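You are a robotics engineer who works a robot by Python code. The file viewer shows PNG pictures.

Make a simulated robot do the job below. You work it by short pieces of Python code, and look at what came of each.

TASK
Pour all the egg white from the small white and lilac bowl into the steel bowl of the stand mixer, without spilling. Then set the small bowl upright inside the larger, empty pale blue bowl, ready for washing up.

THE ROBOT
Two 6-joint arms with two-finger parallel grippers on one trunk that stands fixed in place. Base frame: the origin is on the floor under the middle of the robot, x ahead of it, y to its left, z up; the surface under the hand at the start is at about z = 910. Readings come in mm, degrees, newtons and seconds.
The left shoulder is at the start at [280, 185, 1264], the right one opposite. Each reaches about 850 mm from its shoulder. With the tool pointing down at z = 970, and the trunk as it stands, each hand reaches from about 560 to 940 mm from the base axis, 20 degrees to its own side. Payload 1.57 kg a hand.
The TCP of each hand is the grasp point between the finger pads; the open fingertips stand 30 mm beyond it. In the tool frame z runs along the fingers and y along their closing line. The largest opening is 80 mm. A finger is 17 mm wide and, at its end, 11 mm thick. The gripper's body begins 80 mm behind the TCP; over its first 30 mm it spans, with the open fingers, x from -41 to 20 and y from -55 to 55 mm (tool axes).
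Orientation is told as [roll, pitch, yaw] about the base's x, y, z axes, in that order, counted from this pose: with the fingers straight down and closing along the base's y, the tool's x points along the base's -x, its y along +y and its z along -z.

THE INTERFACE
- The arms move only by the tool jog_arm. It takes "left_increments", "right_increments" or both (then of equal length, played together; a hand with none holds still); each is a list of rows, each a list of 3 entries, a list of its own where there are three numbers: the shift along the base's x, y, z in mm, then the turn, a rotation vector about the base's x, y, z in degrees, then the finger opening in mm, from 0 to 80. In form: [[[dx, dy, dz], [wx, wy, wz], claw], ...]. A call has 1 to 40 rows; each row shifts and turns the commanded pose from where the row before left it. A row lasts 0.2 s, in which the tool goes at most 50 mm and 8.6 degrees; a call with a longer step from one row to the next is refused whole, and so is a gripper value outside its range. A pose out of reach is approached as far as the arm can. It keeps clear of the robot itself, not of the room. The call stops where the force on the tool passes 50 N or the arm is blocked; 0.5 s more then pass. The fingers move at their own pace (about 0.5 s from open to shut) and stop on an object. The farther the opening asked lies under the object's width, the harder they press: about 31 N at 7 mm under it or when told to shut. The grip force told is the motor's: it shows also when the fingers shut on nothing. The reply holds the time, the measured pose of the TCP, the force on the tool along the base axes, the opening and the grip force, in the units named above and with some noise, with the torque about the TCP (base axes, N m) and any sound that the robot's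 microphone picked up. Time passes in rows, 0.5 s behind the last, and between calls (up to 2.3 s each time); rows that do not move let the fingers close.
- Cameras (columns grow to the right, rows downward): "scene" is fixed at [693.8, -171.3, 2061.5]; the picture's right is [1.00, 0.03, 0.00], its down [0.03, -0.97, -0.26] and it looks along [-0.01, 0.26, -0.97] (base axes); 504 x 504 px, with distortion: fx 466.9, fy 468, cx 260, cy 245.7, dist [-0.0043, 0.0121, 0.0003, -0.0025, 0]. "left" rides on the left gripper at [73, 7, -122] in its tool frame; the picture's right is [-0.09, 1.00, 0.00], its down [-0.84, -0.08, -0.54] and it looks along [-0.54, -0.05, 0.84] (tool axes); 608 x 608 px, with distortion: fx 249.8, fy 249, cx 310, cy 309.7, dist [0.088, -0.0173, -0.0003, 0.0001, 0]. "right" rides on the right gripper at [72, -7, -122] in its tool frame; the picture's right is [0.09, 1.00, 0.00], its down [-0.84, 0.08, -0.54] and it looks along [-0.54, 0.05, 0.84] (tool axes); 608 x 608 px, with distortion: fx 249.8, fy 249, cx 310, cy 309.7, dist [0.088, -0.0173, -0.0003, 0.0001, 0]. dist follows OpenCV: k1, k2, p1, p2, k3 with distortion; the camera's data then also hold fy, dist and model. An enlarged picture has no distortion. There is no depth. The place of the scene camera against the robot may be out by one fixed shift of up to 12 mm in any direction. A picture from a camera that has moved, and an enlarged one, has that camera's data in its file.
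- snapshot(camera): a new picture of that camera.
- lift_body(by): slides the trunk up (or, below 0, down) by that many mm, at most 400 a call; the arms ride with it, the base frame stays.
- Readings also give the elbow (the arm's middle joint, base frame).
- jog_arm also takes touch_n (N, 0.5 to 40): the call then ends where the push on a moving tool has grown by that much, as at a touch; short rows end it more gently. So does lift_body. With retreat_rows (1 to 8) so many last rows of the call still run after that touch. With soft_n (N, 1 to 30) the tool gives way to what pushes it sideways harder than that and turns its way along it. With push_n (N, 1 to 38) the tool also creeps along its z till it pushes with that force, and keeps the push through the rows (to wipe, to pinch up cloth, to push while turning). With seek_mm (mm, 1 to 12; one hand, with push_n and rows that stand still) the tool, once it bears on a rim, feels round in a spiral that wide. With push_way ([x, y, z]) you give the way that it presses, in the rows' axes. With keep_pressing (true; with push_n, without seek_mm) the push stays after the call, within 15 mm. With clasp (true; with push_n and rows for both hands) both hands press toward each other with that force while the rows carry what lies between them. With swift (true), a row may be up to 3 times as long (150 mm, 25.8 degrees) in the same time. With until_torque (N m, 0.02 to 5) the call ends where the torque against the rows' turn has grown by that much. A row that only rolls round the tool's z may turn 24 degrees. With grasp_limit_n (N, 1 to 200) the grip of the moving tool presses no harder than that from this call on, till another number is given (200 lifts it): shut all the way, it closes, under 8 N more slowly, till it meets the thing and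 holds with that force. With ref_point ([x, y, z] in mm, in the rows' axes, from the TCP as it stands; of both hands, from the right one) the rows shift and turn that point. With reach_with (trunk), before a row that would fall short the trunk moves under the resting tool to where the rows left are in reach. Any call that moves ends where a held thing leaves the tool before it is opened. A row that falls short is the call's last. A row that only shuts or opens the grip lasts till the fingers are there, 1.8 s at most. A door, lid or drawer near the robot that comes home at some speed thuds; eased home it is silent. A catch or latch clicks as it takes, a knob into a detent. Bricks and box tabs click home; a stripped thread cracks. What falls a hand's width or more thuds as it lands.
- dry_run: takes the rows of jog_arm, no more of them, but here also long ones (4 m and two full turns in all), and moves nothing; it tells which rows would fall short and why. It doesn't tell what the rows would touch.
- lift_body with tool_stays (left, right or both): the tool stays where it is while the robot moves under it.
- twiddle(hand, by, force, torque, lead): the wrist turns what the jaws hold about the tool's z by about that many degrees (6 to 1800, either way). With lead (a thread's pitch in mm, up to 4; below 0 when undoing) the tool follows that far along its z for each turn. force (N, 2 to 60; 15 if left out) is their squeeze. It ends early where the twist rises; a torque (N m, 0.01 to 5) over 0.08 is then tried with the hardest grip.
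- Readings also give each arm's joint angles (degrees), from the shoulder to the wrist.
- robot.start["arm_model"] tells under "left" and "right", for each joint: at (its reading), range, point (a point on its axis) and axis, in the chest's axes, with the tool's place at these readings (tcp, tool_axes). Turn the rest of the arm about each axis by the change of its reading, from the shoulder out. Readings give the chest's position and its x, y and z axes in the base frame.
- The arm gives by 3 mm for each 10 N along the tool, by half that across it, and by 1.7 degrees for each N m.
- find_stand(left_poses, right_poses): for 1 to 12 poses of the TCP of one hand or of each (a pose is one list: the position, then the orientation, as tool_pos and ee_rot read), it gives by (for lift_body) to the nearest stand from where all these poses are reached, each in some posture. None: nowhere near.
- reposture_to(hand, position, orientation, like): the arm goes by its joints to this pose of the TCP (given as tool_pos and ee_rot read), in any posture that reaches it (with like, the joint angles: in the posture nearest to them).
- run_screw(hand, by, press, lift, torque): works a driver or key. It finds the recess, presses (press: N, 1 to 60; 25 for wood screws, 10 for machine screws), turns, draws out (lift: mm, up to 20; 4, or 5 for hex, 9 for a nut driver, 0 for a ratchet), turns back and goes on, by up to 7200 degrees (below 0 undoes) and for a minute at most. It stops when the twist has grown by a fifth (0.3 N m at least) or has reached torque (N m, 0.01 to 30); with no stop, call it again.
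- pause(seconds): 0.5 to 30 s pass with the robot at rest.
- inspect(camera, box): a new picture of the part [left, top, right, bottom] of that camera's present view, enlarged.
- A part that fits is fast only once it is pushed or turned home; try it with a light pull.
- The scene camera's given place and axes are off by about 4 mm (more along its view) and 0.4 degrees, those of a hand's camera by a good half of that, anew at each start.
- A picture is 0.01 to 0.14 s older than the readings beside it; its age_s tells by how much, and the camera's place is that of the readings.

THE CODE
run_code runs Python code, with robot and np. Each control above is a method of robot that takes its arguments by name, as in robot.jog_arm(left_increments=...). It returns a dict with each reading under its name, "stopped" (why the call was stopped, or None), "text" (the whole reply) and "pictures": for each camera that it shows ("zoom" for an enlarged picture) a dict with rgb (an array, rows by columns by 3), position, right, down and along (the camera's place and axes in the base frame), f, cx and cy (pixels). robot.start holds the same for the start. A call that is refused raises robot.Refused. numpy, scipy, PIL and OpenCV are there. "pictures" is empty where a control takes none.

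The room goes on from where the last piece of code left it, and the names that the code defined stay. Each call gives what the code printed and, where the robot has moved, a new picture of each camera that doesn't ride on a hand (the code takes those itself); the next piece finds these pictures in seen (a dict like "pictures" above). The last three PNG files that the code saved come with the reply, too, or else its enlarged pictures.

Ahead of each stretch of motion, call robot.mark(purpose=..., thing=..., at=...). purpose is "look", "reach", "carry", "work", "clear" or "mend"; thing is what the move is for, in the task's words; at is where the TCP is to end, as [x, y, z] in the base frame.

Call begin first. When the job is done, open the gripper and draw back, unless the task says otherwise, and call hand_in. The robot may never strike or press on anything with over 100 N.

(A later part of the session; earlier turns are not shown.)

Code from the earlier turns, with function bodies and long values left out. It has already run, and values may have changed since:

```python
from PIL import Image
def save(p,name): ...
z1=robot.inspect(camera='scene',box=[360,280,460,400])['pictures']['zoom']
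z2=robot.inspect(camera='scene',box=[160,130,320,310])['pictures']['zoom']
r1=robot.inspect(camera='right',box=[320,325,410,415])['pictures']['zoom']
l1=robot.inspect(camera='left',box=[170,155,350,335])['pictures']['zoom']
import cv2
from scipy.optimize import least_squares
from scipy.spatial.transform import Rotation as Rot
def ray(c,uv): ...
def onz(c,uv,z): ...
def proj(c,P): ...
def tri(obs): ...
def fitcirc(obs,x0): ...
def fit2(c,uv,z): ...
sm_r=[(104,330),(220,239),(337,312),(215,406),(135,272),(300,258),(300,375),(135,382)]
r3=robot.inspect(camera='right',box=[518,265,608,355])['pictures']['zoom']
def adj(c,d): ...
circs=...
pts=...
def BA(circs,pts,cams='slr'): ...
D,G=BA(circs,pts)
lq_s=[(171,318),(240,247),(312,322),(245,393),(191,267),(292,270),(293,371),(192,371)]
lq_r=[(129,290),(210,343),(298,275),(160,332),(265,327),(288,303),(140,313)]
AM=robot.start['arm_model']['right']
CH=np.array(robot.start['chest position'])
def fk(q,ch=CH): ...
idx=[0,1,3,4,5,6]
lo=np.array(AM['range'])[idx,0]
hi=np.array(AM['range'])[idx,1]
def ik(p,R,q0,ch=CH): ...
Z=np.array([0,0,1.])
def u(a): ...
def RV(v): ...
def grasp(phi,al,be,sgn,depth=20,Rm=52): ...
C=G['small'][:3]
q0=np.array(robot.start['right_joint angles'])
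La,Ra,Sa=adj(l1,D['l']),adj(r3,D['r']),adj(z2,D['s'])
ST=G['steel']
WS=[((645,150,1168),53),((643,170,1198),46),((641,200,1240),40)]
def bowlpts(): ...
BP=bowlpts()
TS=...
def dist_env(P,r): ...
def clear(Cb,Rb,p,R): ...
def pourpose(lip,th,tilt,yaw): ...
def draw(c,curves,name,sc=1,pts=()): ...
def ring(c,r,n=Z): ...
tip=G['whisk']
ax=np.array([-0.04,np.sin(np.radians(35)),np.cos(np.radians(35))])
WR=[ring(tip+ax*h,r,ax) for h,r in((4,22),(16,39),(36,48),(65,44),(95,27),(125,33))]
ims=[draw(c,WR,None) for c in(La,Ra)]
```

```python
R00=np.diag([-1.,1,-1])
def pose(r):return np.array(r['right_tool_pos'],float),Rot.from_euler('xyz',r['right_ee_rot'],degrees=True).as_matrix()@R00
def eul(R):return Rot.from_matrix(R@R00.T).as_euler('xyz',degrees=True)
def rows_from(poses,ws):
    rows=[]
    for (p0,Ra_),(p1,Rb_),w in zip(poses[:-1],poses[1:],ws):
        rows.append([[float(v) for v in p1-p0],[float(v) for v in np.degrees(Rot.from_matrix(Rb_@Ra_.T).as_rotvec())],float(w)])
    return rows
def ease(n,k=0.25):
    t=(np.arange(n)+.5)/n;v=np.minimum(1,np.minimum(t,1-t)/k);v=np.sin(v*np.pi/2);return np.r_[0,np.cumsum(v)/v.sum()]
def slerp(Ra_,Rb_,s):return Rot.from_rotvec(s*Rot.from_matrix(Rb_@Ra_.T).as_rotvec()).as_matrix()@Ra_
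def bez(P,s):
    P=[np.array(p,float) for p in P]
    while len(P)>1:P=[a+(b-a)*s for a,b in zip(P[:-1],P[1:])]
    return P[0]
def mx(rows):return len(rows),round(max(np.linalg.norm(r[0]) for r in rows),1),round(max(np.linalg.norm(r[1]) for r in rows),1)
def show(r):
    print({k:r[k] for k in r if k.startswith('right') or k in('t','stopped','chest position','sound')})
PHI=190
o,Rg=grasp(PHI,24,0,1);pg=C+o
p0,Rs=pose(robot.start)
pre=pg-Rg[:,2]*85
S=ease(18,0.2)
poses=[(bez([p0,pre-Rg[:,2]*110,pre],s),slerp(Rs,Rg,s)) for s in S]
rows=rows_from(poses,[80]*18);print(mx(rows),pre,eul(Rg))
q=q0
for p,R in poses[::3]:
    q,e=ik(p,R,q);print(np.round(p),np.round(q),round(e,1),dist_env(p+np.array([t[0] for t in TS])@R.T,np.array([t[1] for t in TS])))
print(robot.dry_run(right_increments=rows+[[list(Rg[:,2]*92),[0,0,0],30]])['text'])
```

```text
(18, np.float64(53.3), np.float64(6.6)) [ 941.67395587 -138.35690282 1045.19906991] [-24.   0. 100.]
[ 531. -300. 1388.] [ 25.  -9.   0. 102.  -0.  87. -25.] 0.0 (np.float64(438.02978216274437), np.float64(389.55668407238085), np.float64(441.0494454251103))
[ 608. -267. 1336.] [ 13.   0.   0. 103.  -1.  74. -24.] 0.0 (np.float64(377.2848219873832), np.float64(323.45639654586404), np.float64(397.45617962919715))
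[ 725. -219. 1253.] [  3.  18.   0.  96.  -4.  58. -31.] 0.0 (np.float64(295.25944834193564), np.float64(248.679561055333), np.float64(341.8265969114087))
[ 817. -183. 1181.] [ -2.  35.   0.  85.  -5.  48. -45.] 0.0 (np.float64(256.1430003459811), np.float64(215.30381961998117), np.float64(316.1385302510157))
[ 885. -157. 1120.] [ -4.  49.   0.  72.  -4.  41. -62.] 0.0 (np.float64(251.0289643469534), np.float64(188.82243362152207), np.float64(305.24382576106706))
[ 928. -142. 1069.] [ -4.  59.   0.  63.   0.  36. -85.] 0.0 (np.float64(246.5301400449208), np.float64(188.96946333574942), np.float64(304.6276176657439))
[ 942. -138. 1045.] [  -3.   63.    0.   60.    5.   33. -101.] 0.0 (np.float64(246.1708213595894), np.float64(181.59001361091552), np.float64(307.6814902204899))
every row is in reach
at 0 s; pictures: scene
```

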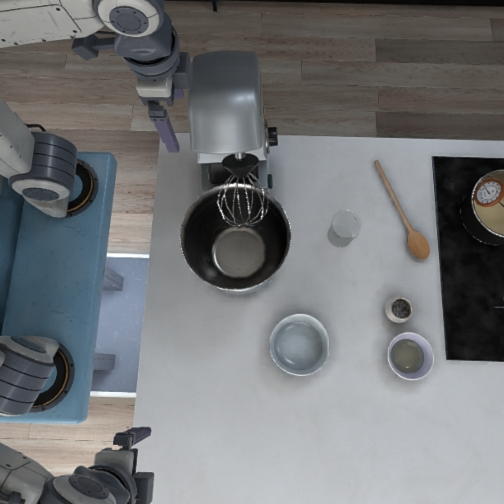

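```python
n=21;S=ease(n,0.2)
poses=[(bez([p0,pre-Rg[:,2]*110,pre],s),slerp(Rs,Rg,s)) for s in S]
rows=rows_from(poses,[80]*6+[34]*(n-6));print(mx(rows))
robot.mark(purpose='reach',thing='small white and lilac bowl',at=[float(v) for v in pg])
r=robot.jog_arm(right_increments=rows);print(r['text'])
R1=robot.snapshot(camera='right')['pictures']['right']
draw(R1,[ring(G[k][:3],G[k][3]) for k in('small','blue','pep')],'z1.png',2)
```

```text
(21, np.float64(45.5), np.float64(5.7))
t: 4.7
left_tool_pos: [551.3, 197.2, 1446.9]
left_ee_rot: [-0.1, -0.1, 0.0]
left_contact_force: [0.4, 0.4, 0.0]
left_ft_torque: [0.0, 0.05, 0.0]
left_width: 79.9
left_finger_force: 0.1
left_joint angles: [2.6, -8.4, 0.0, 90.1, 0.0, 98.2, -2.6]
left_elbow: [268.9, 183.3, 1594.1]
right_tool_pos: [940.5, -137.4, 1044.3]
right_ee_rot: [-24.1, -0.1, 99.9]
right_contact_force: [-0.3, 0.6, 0.1]
right_ft_torque: [0.01, -0.02, 0.02]
right_width: 34.2
right_finger_force: 0.1
right_joint angles: [-3.2, 63.0, 0.0, 60.4, 5.3, 32.8, -100.5]
right_elbow: [588.2, -166.9, 1383.0]
right joints allow a turn about the tool's z of: [270.0, -70.0]
trunk travel left (down, up): [-859.0, 131.0]
chest position: [279.4, 0.6, 1263.3]
chest axes: [[1.0, 0.0, -0.0001], [0.0, 1.0, 0.0], [0.0001, 0.0, 1.0]]
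at 5 s; pictures: scene, z1.png
```

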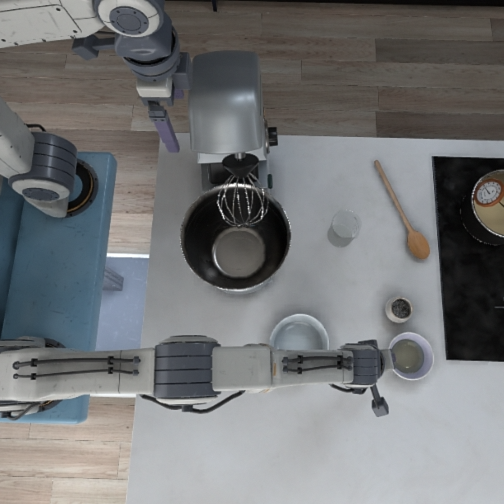

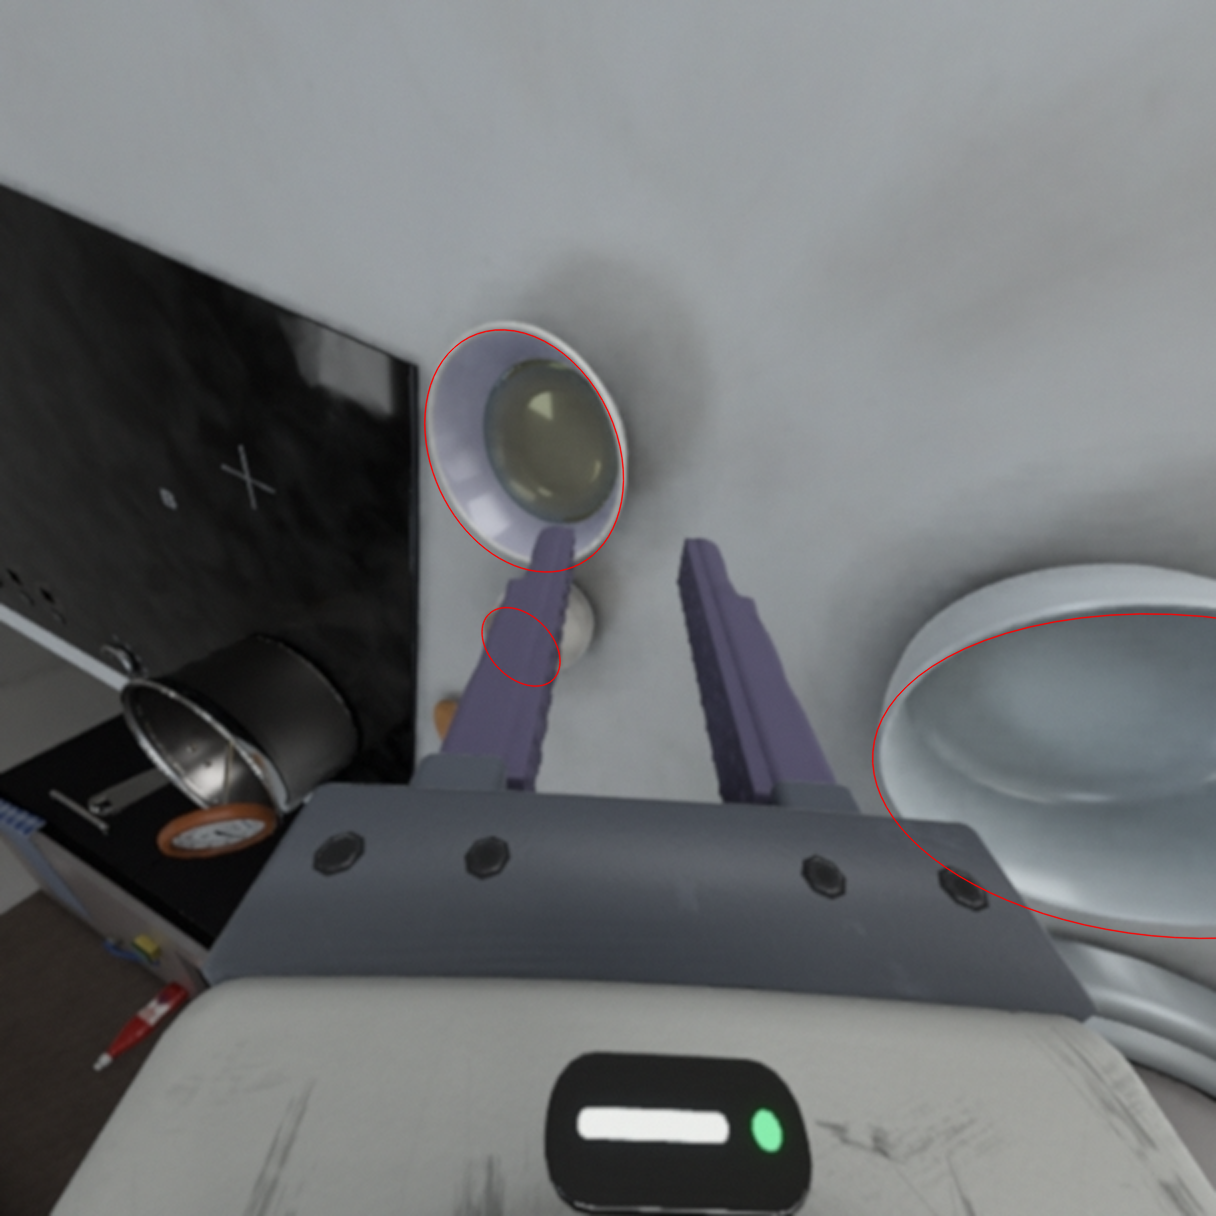

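```python
r4=robot.inspect(camera='right',box=[185,145,335,295])['pictures']['zoom']
r5=robot.inspect(camera='right',box=[408,270,608,470])['pictures']['zoom']
save(r4,'z1.png');save(r5,'z2.png')
```

```text
at 5 s; pictures: z1.png, z2.png
```

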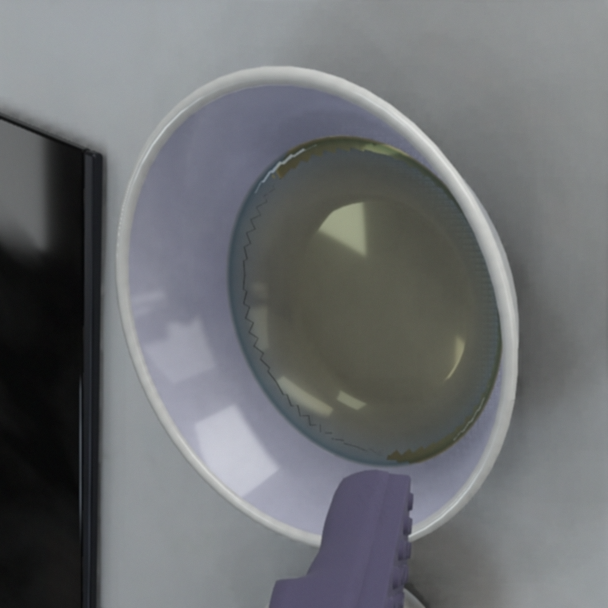

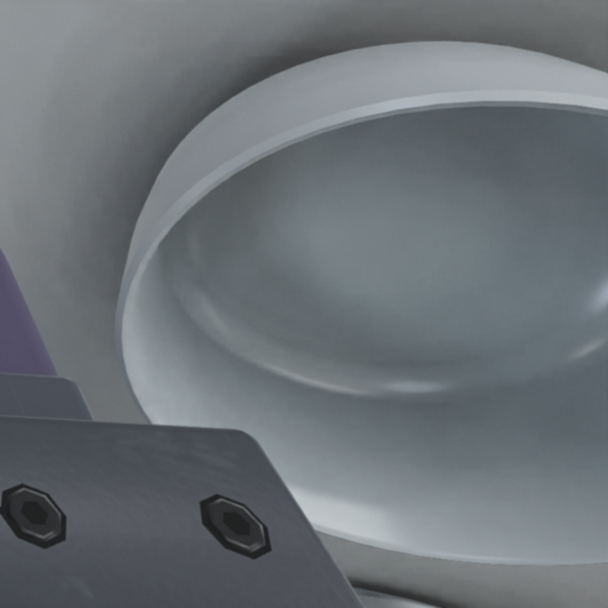

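```python
sm_r4=[(116,260),(275,66),(519,340),(150,135),(200,89),(400,112),(470,190),(505,435),(450,520),(300,543),(200,477),(140,378)]
bl_r5=[(115,335),(130,285),(200,182),(300,126),(400,98),(500,89),(600,95),(135,400),(400,553),(500,564),(600,563)]
circs['small']=(circs['small'][0]+[('r',r4,sm_r4)],G['small'])
circs['blue']=(circs['blue'][0]+[('r',r5,bl_r5)],G['blue'])
lq_r4=[(228,272),(345,137),(395,465),(255,185),(250,370),(310,440),(470,432),(497,370),(420,163)]
circs['liq']=([('s',z1,lq_s),('r',r1,lq_r),('r',r4,lq_r4)],[1031,-122,932,39])
pts['hob']=(pts['hob'][0]+[('r',r4,(103,154))],G['hob'])
D,G=BA(circs,pts)
for z in (955,960,965,970): print(z,fit2(r4,sm_r4,z),fit2(r1,sm_r,z),fit2(r5,bl_r5,z))
a=draw(adj(r4,D['r']),[ring(G[k][:3],G[k][3]) for k in('small','liq')],None)
Cs=G['small'][:3]
prof=[(G['small'][3],0),(50,-8),(47,-16),(42.5,-27),(35,-38),(25,-46)]
b=draw(adj(r1,D['r']),[ring(Cs+h*Z,r_) for r_,h in prof],None,2)[300:908,140:748]
Image.fromarray(np.hstack([a,b])).save('z1.png')
```

```text
s [-4.95 10.23 -6.37 -0.3   0.18 -0.09]
l [ 0.37 -1.4   0.93 -0.25  0.22 -0.36]
r [ 0.04  0.56 -0.42 -0.24  0.1  -0.18]
small [1030.8 -125.8  955.5   53.3] [1.7 1.8 2.  0.2]
steel [ 626.6  109.5 1103.5  117.6] [1.6 1.6 1.9 0.3]
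blue [ 774.4 -106.8  968.4   69.5] [1.6 1.7 1.8 0.2]
pep [1016.3  -16.9  952.    27.1] [1.8 1.9 2.1 0.3]
liq [1031.5 -125.4  929.2   39.4] [1.8 1.8 2.1 0.2]
whisk [ 645.4  124.6 1133.3] [1.7 1.8 2.5]
hob [1126.6 -132.5  914.9] [2.8 2.  3.3]
corner [395.9 457.1 893.4] [ 3.4  6.4 13.7]
rms 0.7659790257079951
955 (array([1031.6, -124.4,   53.8]), np.float64(0.23)) (array([1033.9, -121.7,   53.5]), np.float64(0.7)) (array([763.8, -99.4,  75. ]), np.float64(0.79))
960 (array([1028.6, -126.7,   52.5]), np.float64(0.23)) (array([1028.7, -123.3,   53. ]), np.float64(0.69)) (array([ 767.5, -102.3,   73.1]), np.float64(0.77))
965 (array([1025.6, -128.9,   51.1]), np.float64(0.22)) (array([1023.5, -125. ,   52.5]), np.float64(0.69)) (array([ 771.1, -105.1,   71.3]), np.float64(0.75))
970 (array([1022.7, -131.2,   49.8]), np.float64(0.21)) (array([1018.3, -126.7,   52. ]), np.float64(0.68)) (array([ 774.7, -108. ,   69.4]), np.float64(0.73))
at 5 s; pictures: z1.png
```

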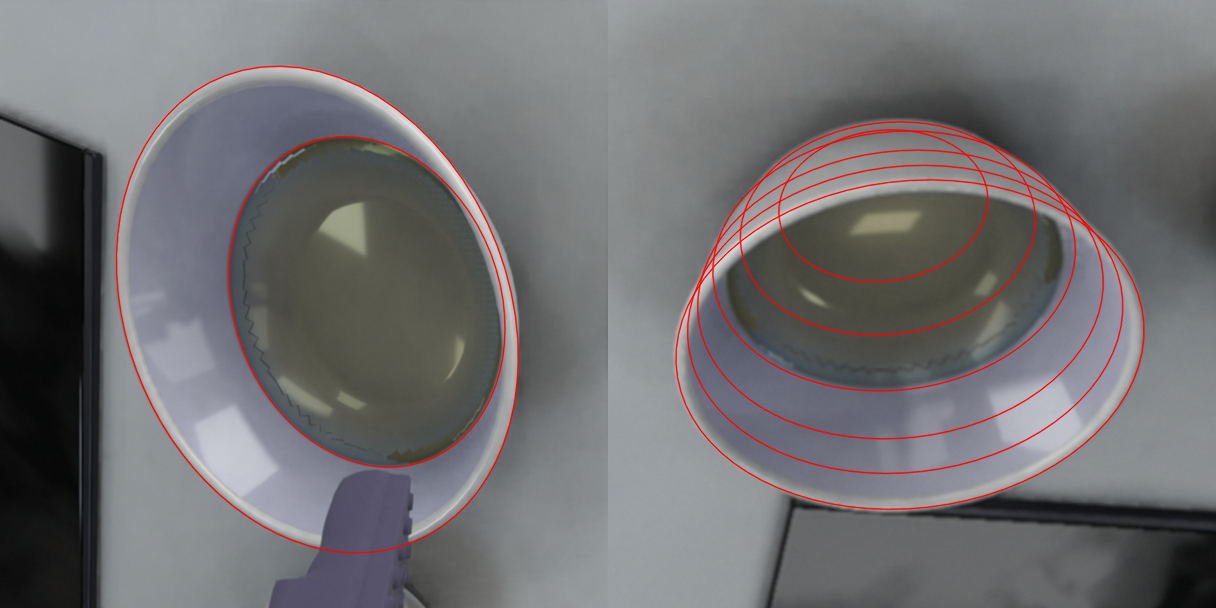

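```python
pc,Rc=pose(r)
def intool(c,uv,x):
    d=ray(c,uv)@Rc;o_=(c['position']-pc)@Rc
    return o_+d*((x-o_[0])/d[:,0])[:,None]
uv=np.array([(686,540),(712,542),(722,556),(735,594),(752,600),(775,670),(833,782),(760,790),(573,529),(545,528),(527,578),(509,581),(490,645),(443,752)])/2-.25
for x in(8.5,6): print(np.round(intool(R1,uv,x),1))
r6=robot.inspect(camera='right',box=[200,230,440,420])['pictures']['zoom']
draw(r6,[pc+np.array([(8.5,s*17,-40),(8.5,s*17,30),(-8.5,s*17,30),(-8.5,s*17,-40)])@Rc.T for s in(1,-1)],'z1.png',2)
```

```text
[[  8.5  19.7  28.7]
 [  8.5  28.2  28.8]
 [  8.5  29.7  18.6]
 [  8.5  29.2  -4.9]
 [  8.5  33.2  -7.4]
 [  8.5  31.4 -37. ]
 [  8.5  33.1 -65.8]
 [  8.5  20.6 -68.5]
 [  8.5 -16.8  29.8]
 [  8.5 -25.5  28.6]
 [  8.5 -26.   -5.3]
 [  8.5 -30.2  -7.6]
 [  8.5 -28.9 -35.7]
 [  8.5 -29.8 -64.9]]
[[  6.   20.8  34.6]
 [  6.   29.6  34.7]
 [  6.   31.2  24.1]
 [  6.   30.6  -0.3]
 [  6.   34.8  -3. ]
 [  6.   33.  -33.7]
 [  6.   34.7 -63.6]
 [  6.   21.7 -66.5]
 [  6.  -17.2  35.7]
 [  6.  -26.3  34.4]
 [  6.  -26.7  -0.7]
 [  6.  -31.1  -3.2]
 [  6.  -29.8 -32.3]
 [  6.  -30.7 -62.7]]
at 5 s; pictures: z1.png
```

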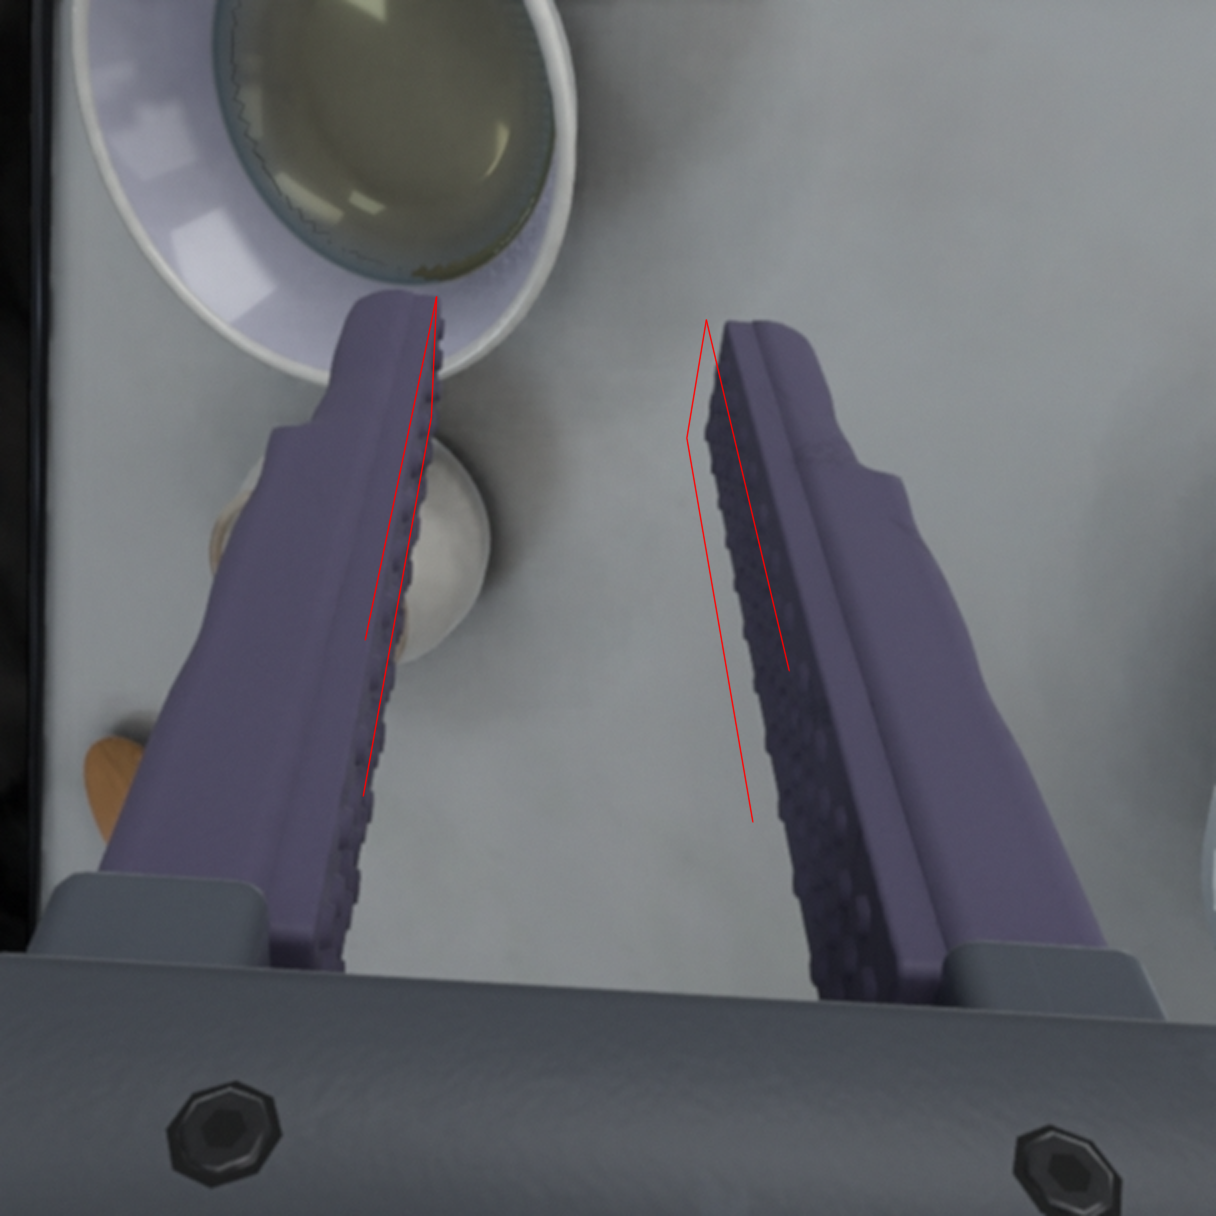

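```python
C=np.array([1031.5,-125.0,956.0]);ST=G['steel']
o,Rg=grasp(PHI,21.5,0,1,depth=21,Rm=51.6);pg=C+o
n=7;S=ease(n,0.35)
poses=[(bez([pc,pg-Rg[:,2]*40,pg],s),slerp(Rc,Rg,min(1,s*1.5))) for s in S]
rows=rows_from(poses,[22]*n);print(mx(rows),pg)
robot.mark(purpose='reach',thing='small white and lilac bowl',at=[float(v) for v in pg])
r=robot.jog_arm(right_increments=rows);show(r)
r7=robot.inspect(camera='right',box=[130,170,400,440])['pictures']['zoom']
draw(r7,[ring(C,53.4),ring(C-26.4*Z,39.4)],'z1.png',2)
```

```text
(7, np.float64(17.3), np.float64(0.7)) [ 977.4355207  -134.5330264   964.37375811]
{'stopped': None, 't': 7.1, 'right_tool_pos': [976.7, -133.6, 964.2], 'right_ee_rot': [-21.5, 0.0, 100.0], 'right_contact_force': [-0.4, 0.2, -1.0], 'right_ft_torque': [-0.03, -0.01, -0.03], 'right_width': 22.3, 'right_finger_force': 0.0, 'right_joint angles': [-3.4, 93.8, 0.0, 10.3, 3.0, 54.6, -97.8], 'right_elbow': [607.6, -165.4, 1211.7], "right joints allow a turn about the tool's z of": [270.0, -70.0], 'chest position': [280.2, -0.5, 1267.9]}
at 7 s; pictures: scene, z1.png
```

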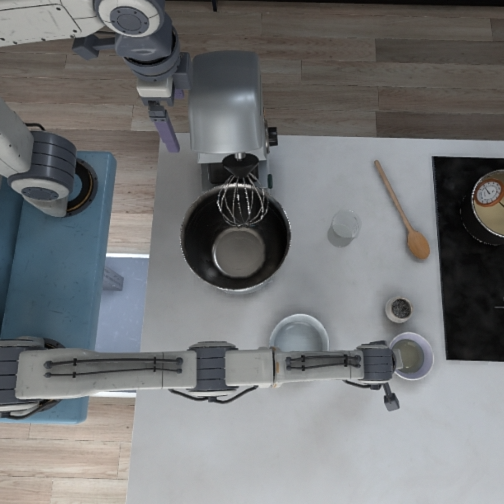

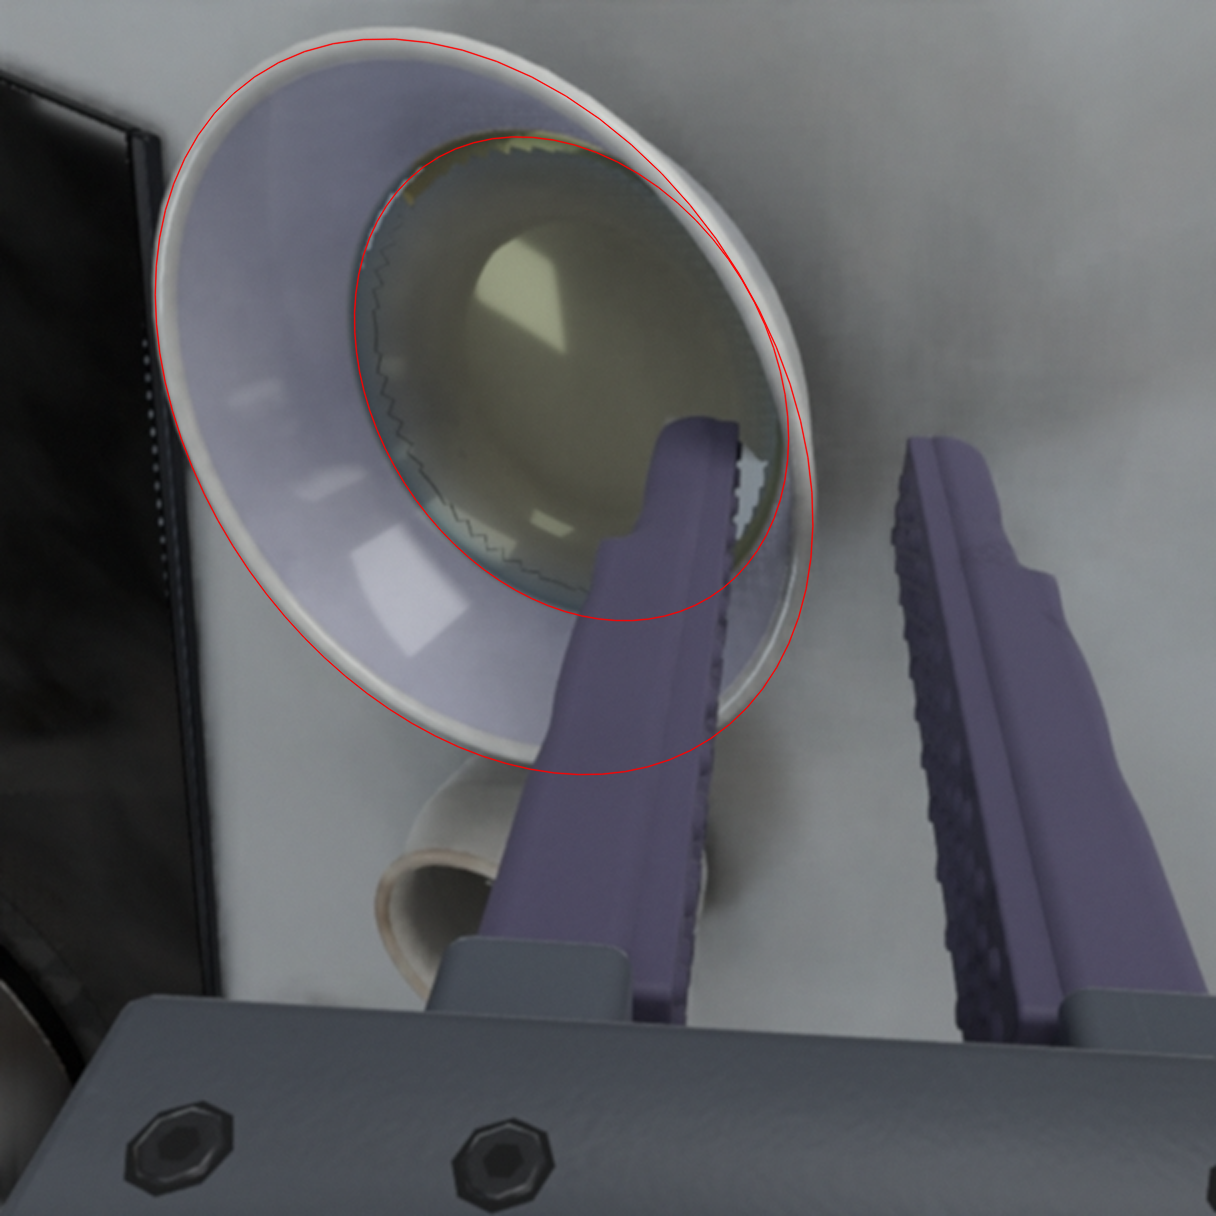

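```python
F0=np.array(r['right_contact_force'])
robot.mark(purpose='reach',thing='small white and lilac bowl',at=[978.8,-134.8,964.2])
r=robot.jog_arm(right_increments=[[[2.0,-1.2,0],[0,0,0],14],[[0,0,0],[0,0,0],0],[[0,0,0],[0,0,0],0]]);show(r)
r8=robot.inspect(camera='right',box=[130,170,400,440])['pictures']['zoom']
draw(r8,[ring(C,53.4),ring(C-26.4*Z,39.4)],'z1.png',2)
```

```text
{'stopped': None, 't': 8.3, 'right_tool_pos': [978.5, -135.3, 964.5], 'right_ee_rot': [-21.7, 0.0, 100.1], 'right_contact_force': [-1.0, 1.4, 2.9], 'right_mean force': [-1.02, 1.45, 2.4], 'right_ft_torque': [-0.05, -0.08, 0.08], 'right_width': 3.9, 'right_finger_force': 31.2, 'right_joint angles': [-3.3, 91.1, 0.0, 15.4, 3.2, 51.9, -98.3], 'right_elbow': [606.6, -168.3, 1222.9], "right joints allow a turn about the tool's z of": [0.0, 0.0], 'chest position': [279.5, -0.1, 1265.3]}
at 8 s; pictures: scene, z1.png
```

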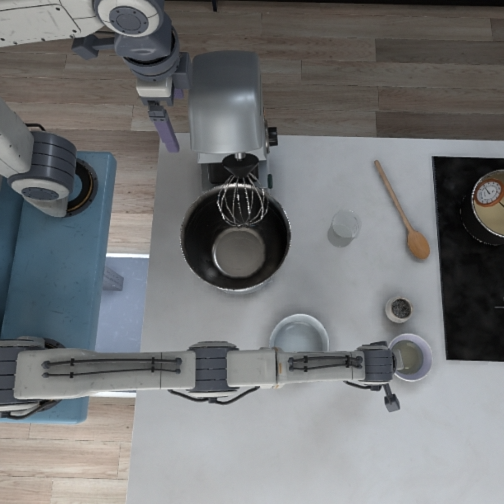

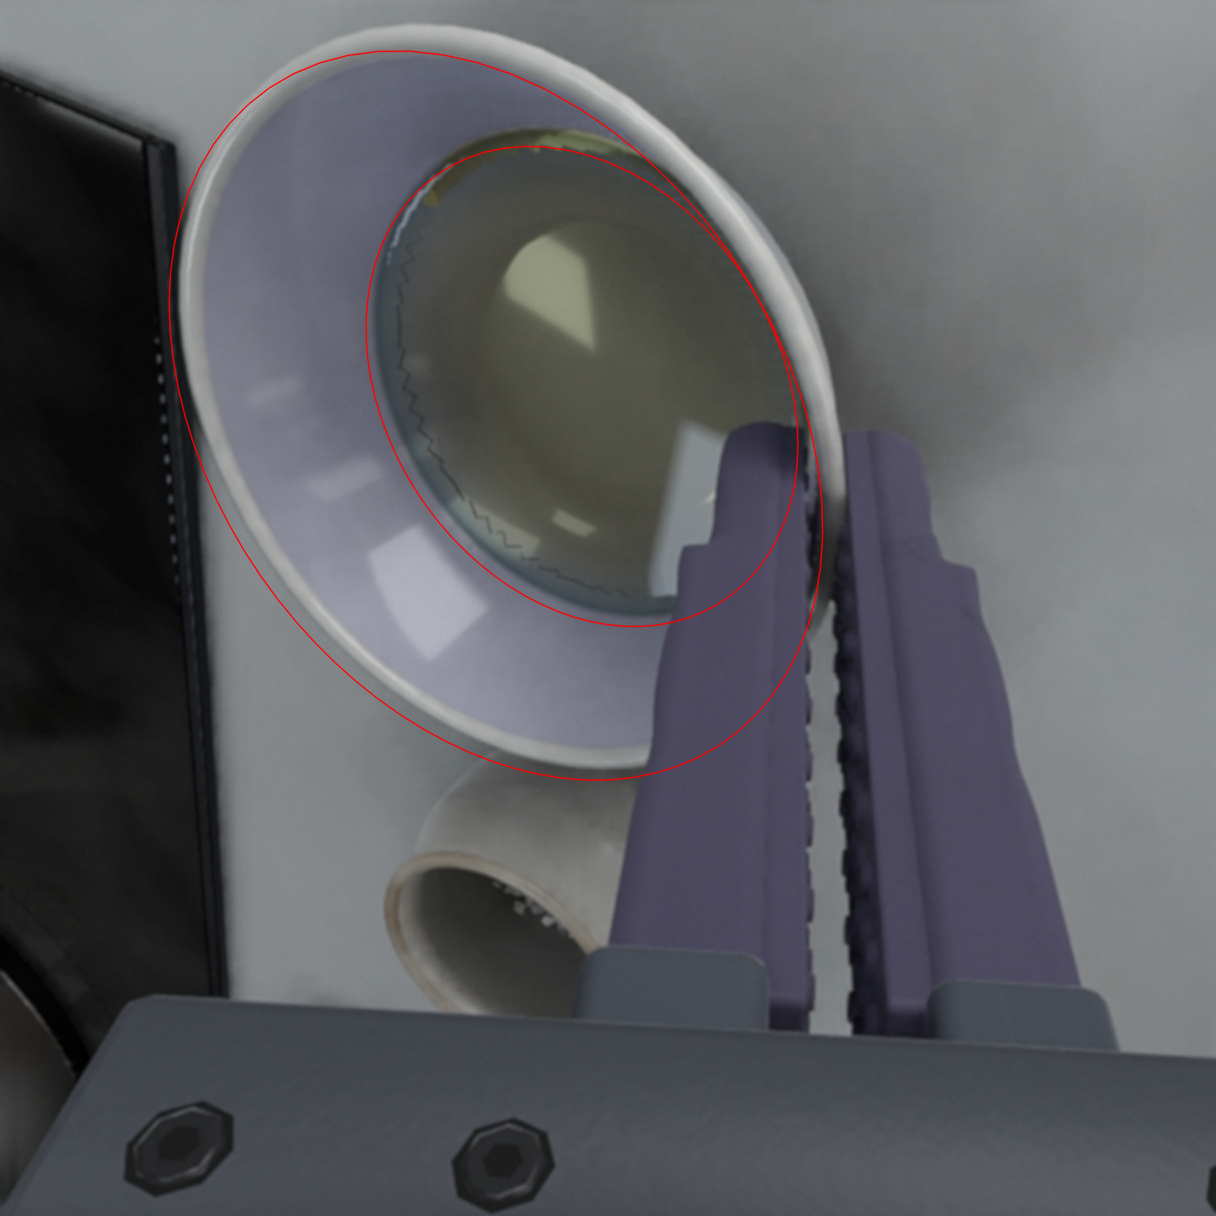

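```python
pgr,Rgr=pose(r)
n=6;S=ease(n,0.45)
poses=[(bez([pgr,pgr+[0,0,25],pgr+[-14,0,50]],s),Rgr) for s in S]
rows=rows_from(poses,[0]*n);print(mx(rows))
robot.mark(purpose='carry',thing='small white and lilac bowl',at=[490.,60.,1190.])
r=robot.jog_arm(right_increments=rows);show(r)
r9=robot.inspect(camera='right',box=[130,170,400,440])['pictures']['zoom']
pc,Rc=pose(r)
draw(r9,[ring(C+pc-pgr,53.4),ring(C+pc-pgr-26.4*Z,39.4)],'z1.png',2)
```

```text
(6, np.float64(12.8), np.float64(0.0))
{'stopped': None, 't': 8.5, 'right_tool_pos': [978.5, -135.3, 964.5], 'right_ee_rot': [-21.7, 0.0, 100.1], 'right_contact_force': [-0.8, 0.8, 2.6], 'right_ft_torque': [-0.05, -0.12, 0.08], 'right_width': 3.9, 'right_finger_force': 30.6, 'right_joint angles': [-3.3, 91.1, 0.0, 15.5, 3.1, 51.9, -98.3], 'right_elbow': [606.9, -166.1, 1223.8], 'right hand out of reach, approached as far as the arm can': 'row 1 (row 1: the arm is stretched; short by 4.0 mm and 0.0 degrees)', "right joints allow a turn about the tool's z of": [270.0, -70.0], 'chest position': [279.5, -0.1, 1265.3]}
at 9 s; pictures: scene, z1.png
```

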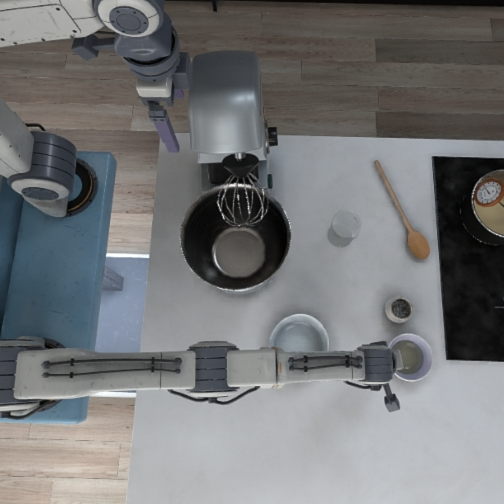

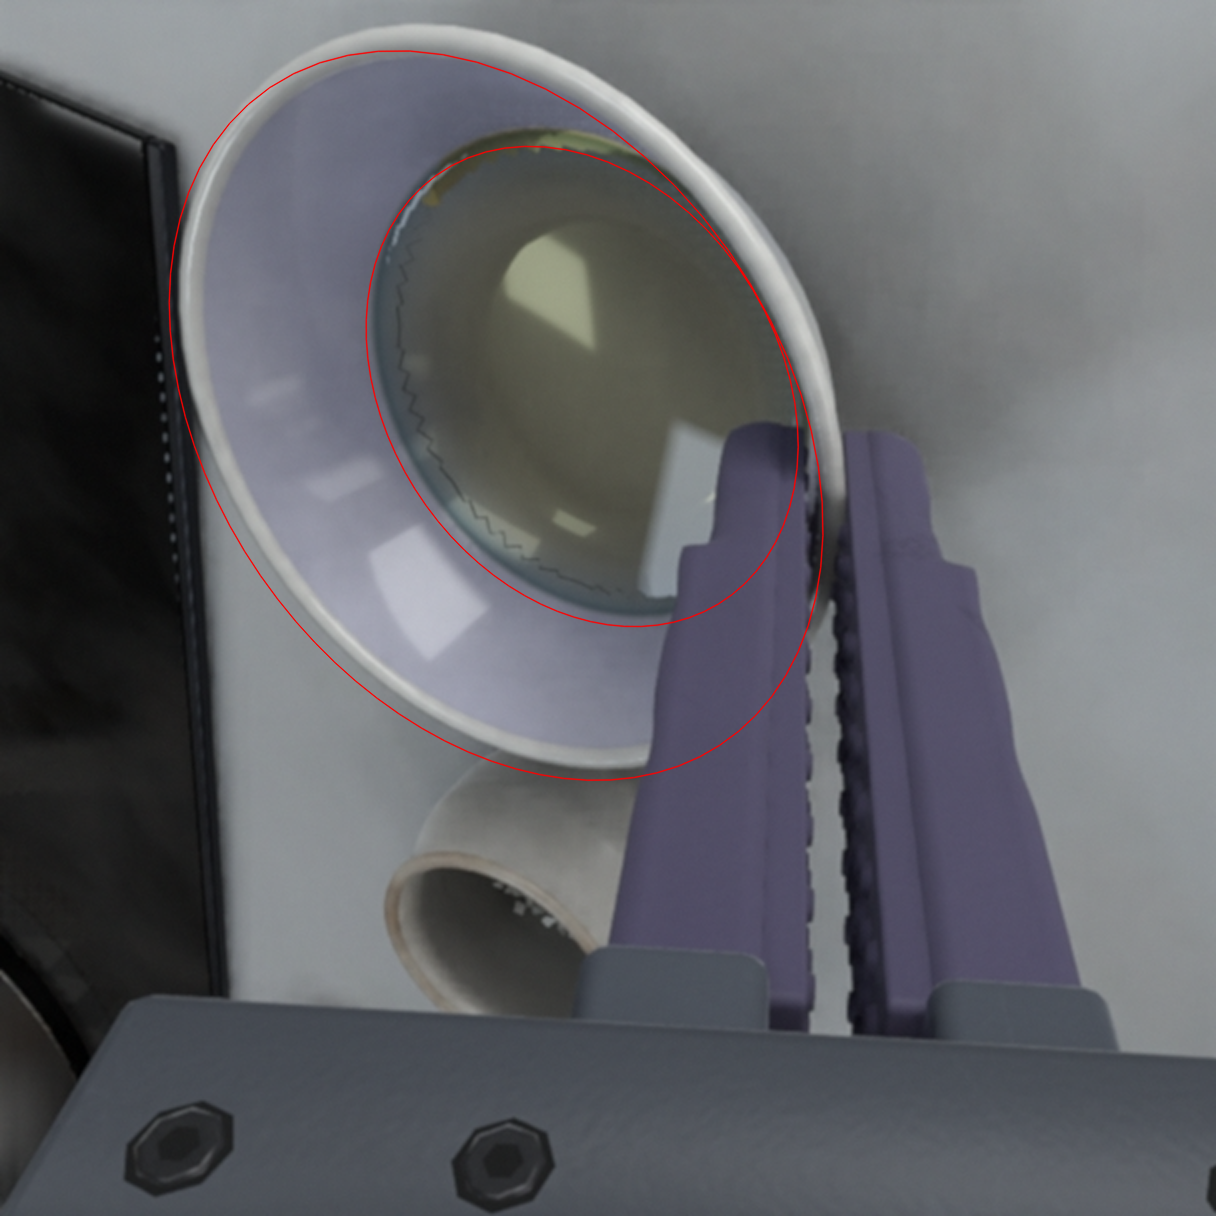

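```python
for first in([0,0,4],[-1,0,4],[-2,0,5],[-3,0,6],[-4,0,8],[0,0,12],[-6,0,12]):
    rows=[[first,[0,0,0],0]]+[[[-5,0,11],[0,0,0],0]]*3
    print(first,robot.dry_run(right_increments=rows)['text'])
```

```text
[0, 0, 4] every row is in reach
[-1, 0, 4] every row is in reach
[-2, 0, 5] every row is in reach
[-3, 0, 6] every row is in reach
[-4, 0, 8] every row is in reach
[0, 0, 12] every row is in reach
[-6, 0, 12] every row is in reach
at 9 s; pictures: scene
```

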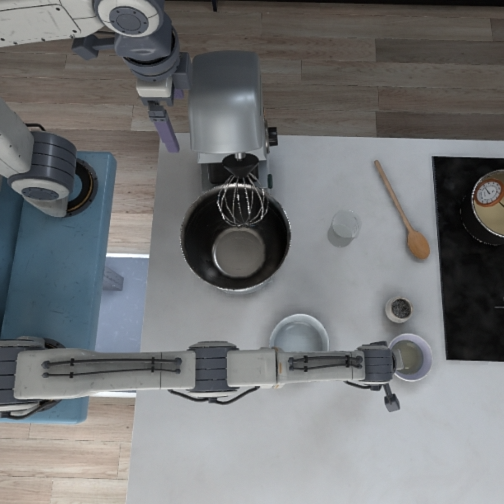

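```python
rows=[[d,[0,0,0],0] for d in([-3,0,6],[-5,0,9],[-7,0,12],[-7,0,12],[-5,0,8],[-2,0,3])]
robot.mark(purpose='carry',thing='small white and lilac bowl',at=[490.,60.,1190.])
r=robot.jog_arm(right_increments=rows);show(r)
r9=robot.inspect(camera='right',box=[130,170,400,440])['pictures']['zoom']
pc,Rc=pose(r)
draw(r9,[ring(C+pc-pgr,53.4),ring(C+pc-pgr-26.4*Z,39.4)],'z1.png',2)
```

```text
{'stopped': None, 't': 10.4, 'right_tool_pos': [947.0, -137.0, 1014.1], 'right_ee_rot': [-21.4, -0.1, 99.9], 'right_contact_force': [0.4, -0.7, -2.4], 'right_ft_torque': [0.01, 0.11, -0.01], 'right_width': 3.9, 'right_finger_force': 31.2, 'right_joint angles': [-3.3, 69.8, 0.0, 51.3, 4.0, 37.8, -99.4], 'right_elbow': [596.8, -166.0, 1344.6], "right joints allow a turn about the tool's z of": [270.0, -70.0], 'chest position': [280.6, 0.2, 1264.0]}
at 10 s; pictures: scene, z1.png
```

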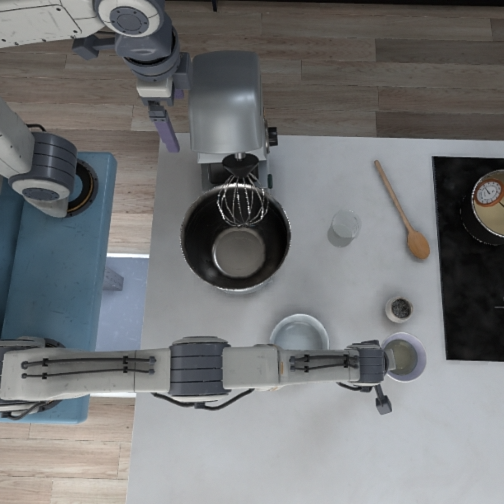

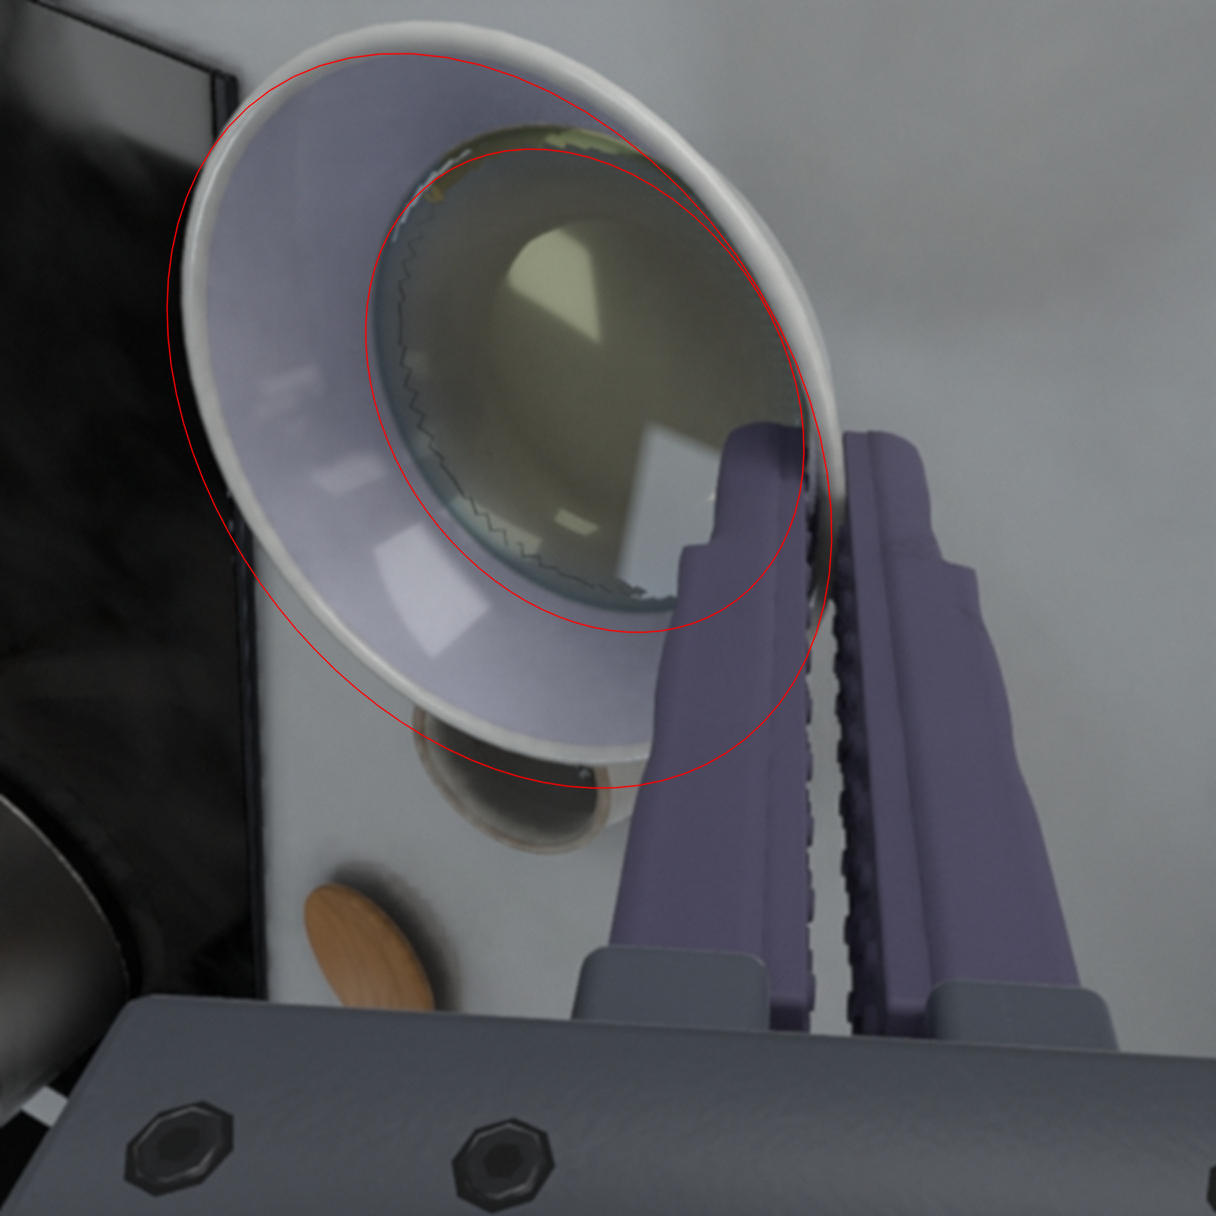

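```python
def fitrim(c,uv,c0,n0=Z,Rr=53.6):
    d=ray(c,uv)
    def res(x):
        n=RV(np.r_[x[3:5],0]@np.stack(basis(n0)))@n0
        t=((x[:3]-c['position'])@n)/(d@n);Q=c['position']+d*t[:,None]
        return np.linalg.norm(Q-x[:3],axis=1)-Rr
    s=least_squares(res,np.r_[c0,0,0]);return s.x[:3],RV(np.r_[s.x[3:5],0]@np.stack(basis(n0)))@n0,np.std(s.fun)
def basis(n):
    a=np.cross(n,[0.3,1,0.2]);a/=np.linalg.norm(a);return a,np.cross(n,a),n
uv9=np.array([(182,300),(205,165),(270,75),(350,30),(420,20),(520,38),(620,88),(700,158),(770,250),(820,360),(600,764),(500,746),(400,694),(300,602),(225,480),(193,385)])/2-.25
cb,nb,e=fitrim(r9,uv9,C+pc-pgr);print(cb,nb,e,cb-pc)
for z in(1003,1005,1007): print(z,fit2(r9,uv9,z))
# volume vs tilt
hs=np.array([0,-8,-16,-26.5,-35,-40,-43]);rs=np.array([50.4,47.3,44.3,39.4,33,26,15])
g=np.mgrid[-52:52:1.,-52:52:1.,-43:0:.5].reshape(3,-1).T+[.5,.5,.25]
g=g[np.hypot(g[:,0],g[:,1])<np.interp(-g[:,2],-hs,rs)]
print('vol',(g[:,2]<-26.5).sum()*.5/1000)
for t in range(25,90,5):
    a=np.radians(t);print(t,round(((-(g[:,0]-50.4)*np.sin(a)+g[:,2]*np.cos(a))<0).sum()*.5/1000,1),end='; ')
```

```text
[1001.05728362 -129.4303318  1001.75333119] [ 0.00698844 -0.02140423  0.99974648] 0.05847560395273214 [ 54.05728362   7.5696682  -12.34666881]
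1003 (array([ 999.8, -129.8,   53.6]), np.float64(0.27))
1005 (array([ 998.6, -131.1,   52.7]), np.float64(0.27))
1007 (array([ 997.3, -132.5,   51.8]), np.float64(0.27))
vol 52.912
25 80.0; 30 58.9; 35 41.8; 40 28.2; 45 17.9; 50 10.7; 55 5.4; 60 2.1; 65 0.4; 70 0.0; 75 0.0; 80 0.0; 85 0.0;
at 10 s; pictures: none, as the robot has not moved
```

```python
tip=G['whisk'];ax=np.array([-0.04,np.sin(np.radians(37)),np.cos(np.radians(37))])
WR=[ring(tip+ax*h,np.interp(h,[0,3,28,56,95,135,140,165],[2,23,44,52,44,20,25,35]),ax) for h in[0,1.5,3]+list(range(8,166,6))]
Image.fromarray(np.hstack([draw(adj(l1,D['l']),WR[::3],None),draw(adj(r3,D['r']),WR[::3],None)])).save('z1.png')
from scipy.spatial import cKDTree
WT=cKDTree(np.vstack(WR))
def dist_env(P,r):
    dw=(WT.query(P)[0]-r).min()
    rr=np.hypot(P[:,0]-ST[0],P[:,1]-ST[1])
    ds=(np.hypot(rr-ST[3],np.maximum(P[:,2]-ST[2],0))-r).min()
    dh=(np.linalg.norm(np.maximum(np.maximum(np.array([555,195,1200])-P,P-np.array([690,450,1420])),0),axis=1)-r).min()
    return dw,ds,dh
# bowl frame in hand
Rlev=Rot.from_rotvec(np.cross(nb,Z)*0.7).as_matrix()
oh=Rlev@(pc-(cb+[-0.5,0,1]));Rh=Rlev@Rc
def toolpose(Cb,Rb):return Cb+Rb@oh,Rb@Rh
qc=np.array(r['right_joint angles'])
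for TH,LIP in((-35,(585,58)),(-30,(582,60)),(-40,(585,55))):
    print(TH,LIP,117.6-np.hypot(LIP[0]-ST[0],LIP[1]-ST[1]));q=qc
    for tilt,lz in((15,1160),(30,1142),(50,1126),(70,1118),(90,1115),(105,1115)):
        Cb,Rb=pourpose([*LIP,lz],TH,tilt,0);p,R=toolpose(Cb,Rb)
        q,e=ik(p,R,q);print('  ',tilt,np.round(p),np.round(Cb),np.round(q),round(e,1),clear(Cb,Rb,p,R),np.round(fk(q)[2][5]))
```

```text
-35 (585, 58) 51.36395060452104
   15 [ 493.   78. 1195.] [ 543.   87. 1174.] [-51.   2.   0. 132.  -0.  31. -47.] 0.0 [19. 25. 59.] [ 457.   34. 1413.]
   30 [ 503.   71. 1198.] [ 547.   84. 1168.] [-37.   5.   0. 130.  28.  39. -80.] 0.0 [19. 21. 62.] [ 513.   -5. 1410.]
   50 [ 522.   57. 1204.] [ 557.   78. 1167.] [ -22.   13.    0.  124.   44.   58. -101.] 0.0 [16. 24. 71.] [ 589.  -59. 1385.]
   70 [ 547.   40. 1209.] [ 570.   68. 1168.] [ -12.   26.    0.  115.   49.   77. -108.] 0.0 [12. 31. 81.] [ 658. -107. 1337.]
   90 [ 573.   21. 1208.] [ 585.   58. 1168.] [  -5.   41.    0.  105.   53.   95. -109.] 0.0 [11. 29. 91.] [ 712. -145. 1268.]
   105 [ 592.    8. 1202.] [ 596.   50. 1166.] [  -3.   52.    0.   97.   56.  107. -108.] 0.0 [ 16.  29. 100.] [ 739. -163. 1206.]
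-30 (582, 60) 50.93814607538768
   15 [ 488.   76. 1196.] [ 538.   86. 1174.] [-52.   2.   0. 132.  -1.  33. -46.] 0.0 [25. 23. 61.] [ 455.   37. 1415.]
   30 [ 498.   70. 1200.] [ 542.   83. 1168.] [-38.   5.   0. 128.  25.  42. -76.] 0.0 [25. 19. 64.] [ 515.    2. 1413.]
   50 [ 520.   58. 1207.] [ 552.   77. 1167.] [-24.  14.   0. 121.  40.  61. -96.] 0.0 [22. 21. 70.] [ 597.  -45. 1391.]
   70 [ 546.   42. 1212.] [ 566.   69. 1168.] [ -14.   28.    0.  111.   45.   80. -102.] 0.0 [16. 29. 80.] [ 672.  -89. 1345.]
   90 [ 575.   26. 1211.] [ 582.   60. 1168.] [  -8.   42.    0.   99.   49.   98. -103.] 0.0 [11. 29. 90.] [ 731. -123. 1276.]
   105 [ 596.   13. 1205.] [ 594.   53. 1166.] [  -5.   54.    0.   91.   53.  111. -101.] 0.0 [12. 29. 97.] [ 761. -140. 1213.]
-40 (585, 55) 49.004176683548565
   15 [ 495.   78. 1194.] [ 546.   88. 1174.] [-50.   2.   0. 133.   0.  29. -48.] 0.0 [17. 26. 58.] [ 456.   31. 1410.]
   30 [ 504.   70. 1196.] [ 550.   85. 1168.] [-37.   4.   0. 132.  32.  36. -83.] 0.0 [16. 22. 62.] [ 508.  -13. 1405.]
   50 [ 522.   56. 1202.] [ 559.   77. 1167.] [ -21.   12.    0.  128.   49.   55. -107.] 0.0 [14. 25. 73.] [ 578.  -71. 1379.]
   70 [ 544.   37. 1206.] [ 571.   67. 1168.] [  -9.   25.    0.  120.   54.   74. -115.] 0.0 [12. 30. 83.] [ 641. -124. 1329.]
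   90 [ 568.   17. 1204.] [ 585.   55. 1168.] [  -3.   39.    0.  111.   56.   92. -117.] 0.0 [16. 28. 94.] [ 689. -164. 1260.]
   105 [ 585.    2. 1198.] [ 596.   46. 1166.] [  -0.   50.    0.  104.   59.  104. -116.] 0.0 [ 21.  27. 103.] [ 712. -184. 1198.]
at 10 s; pictures: z1.png
```

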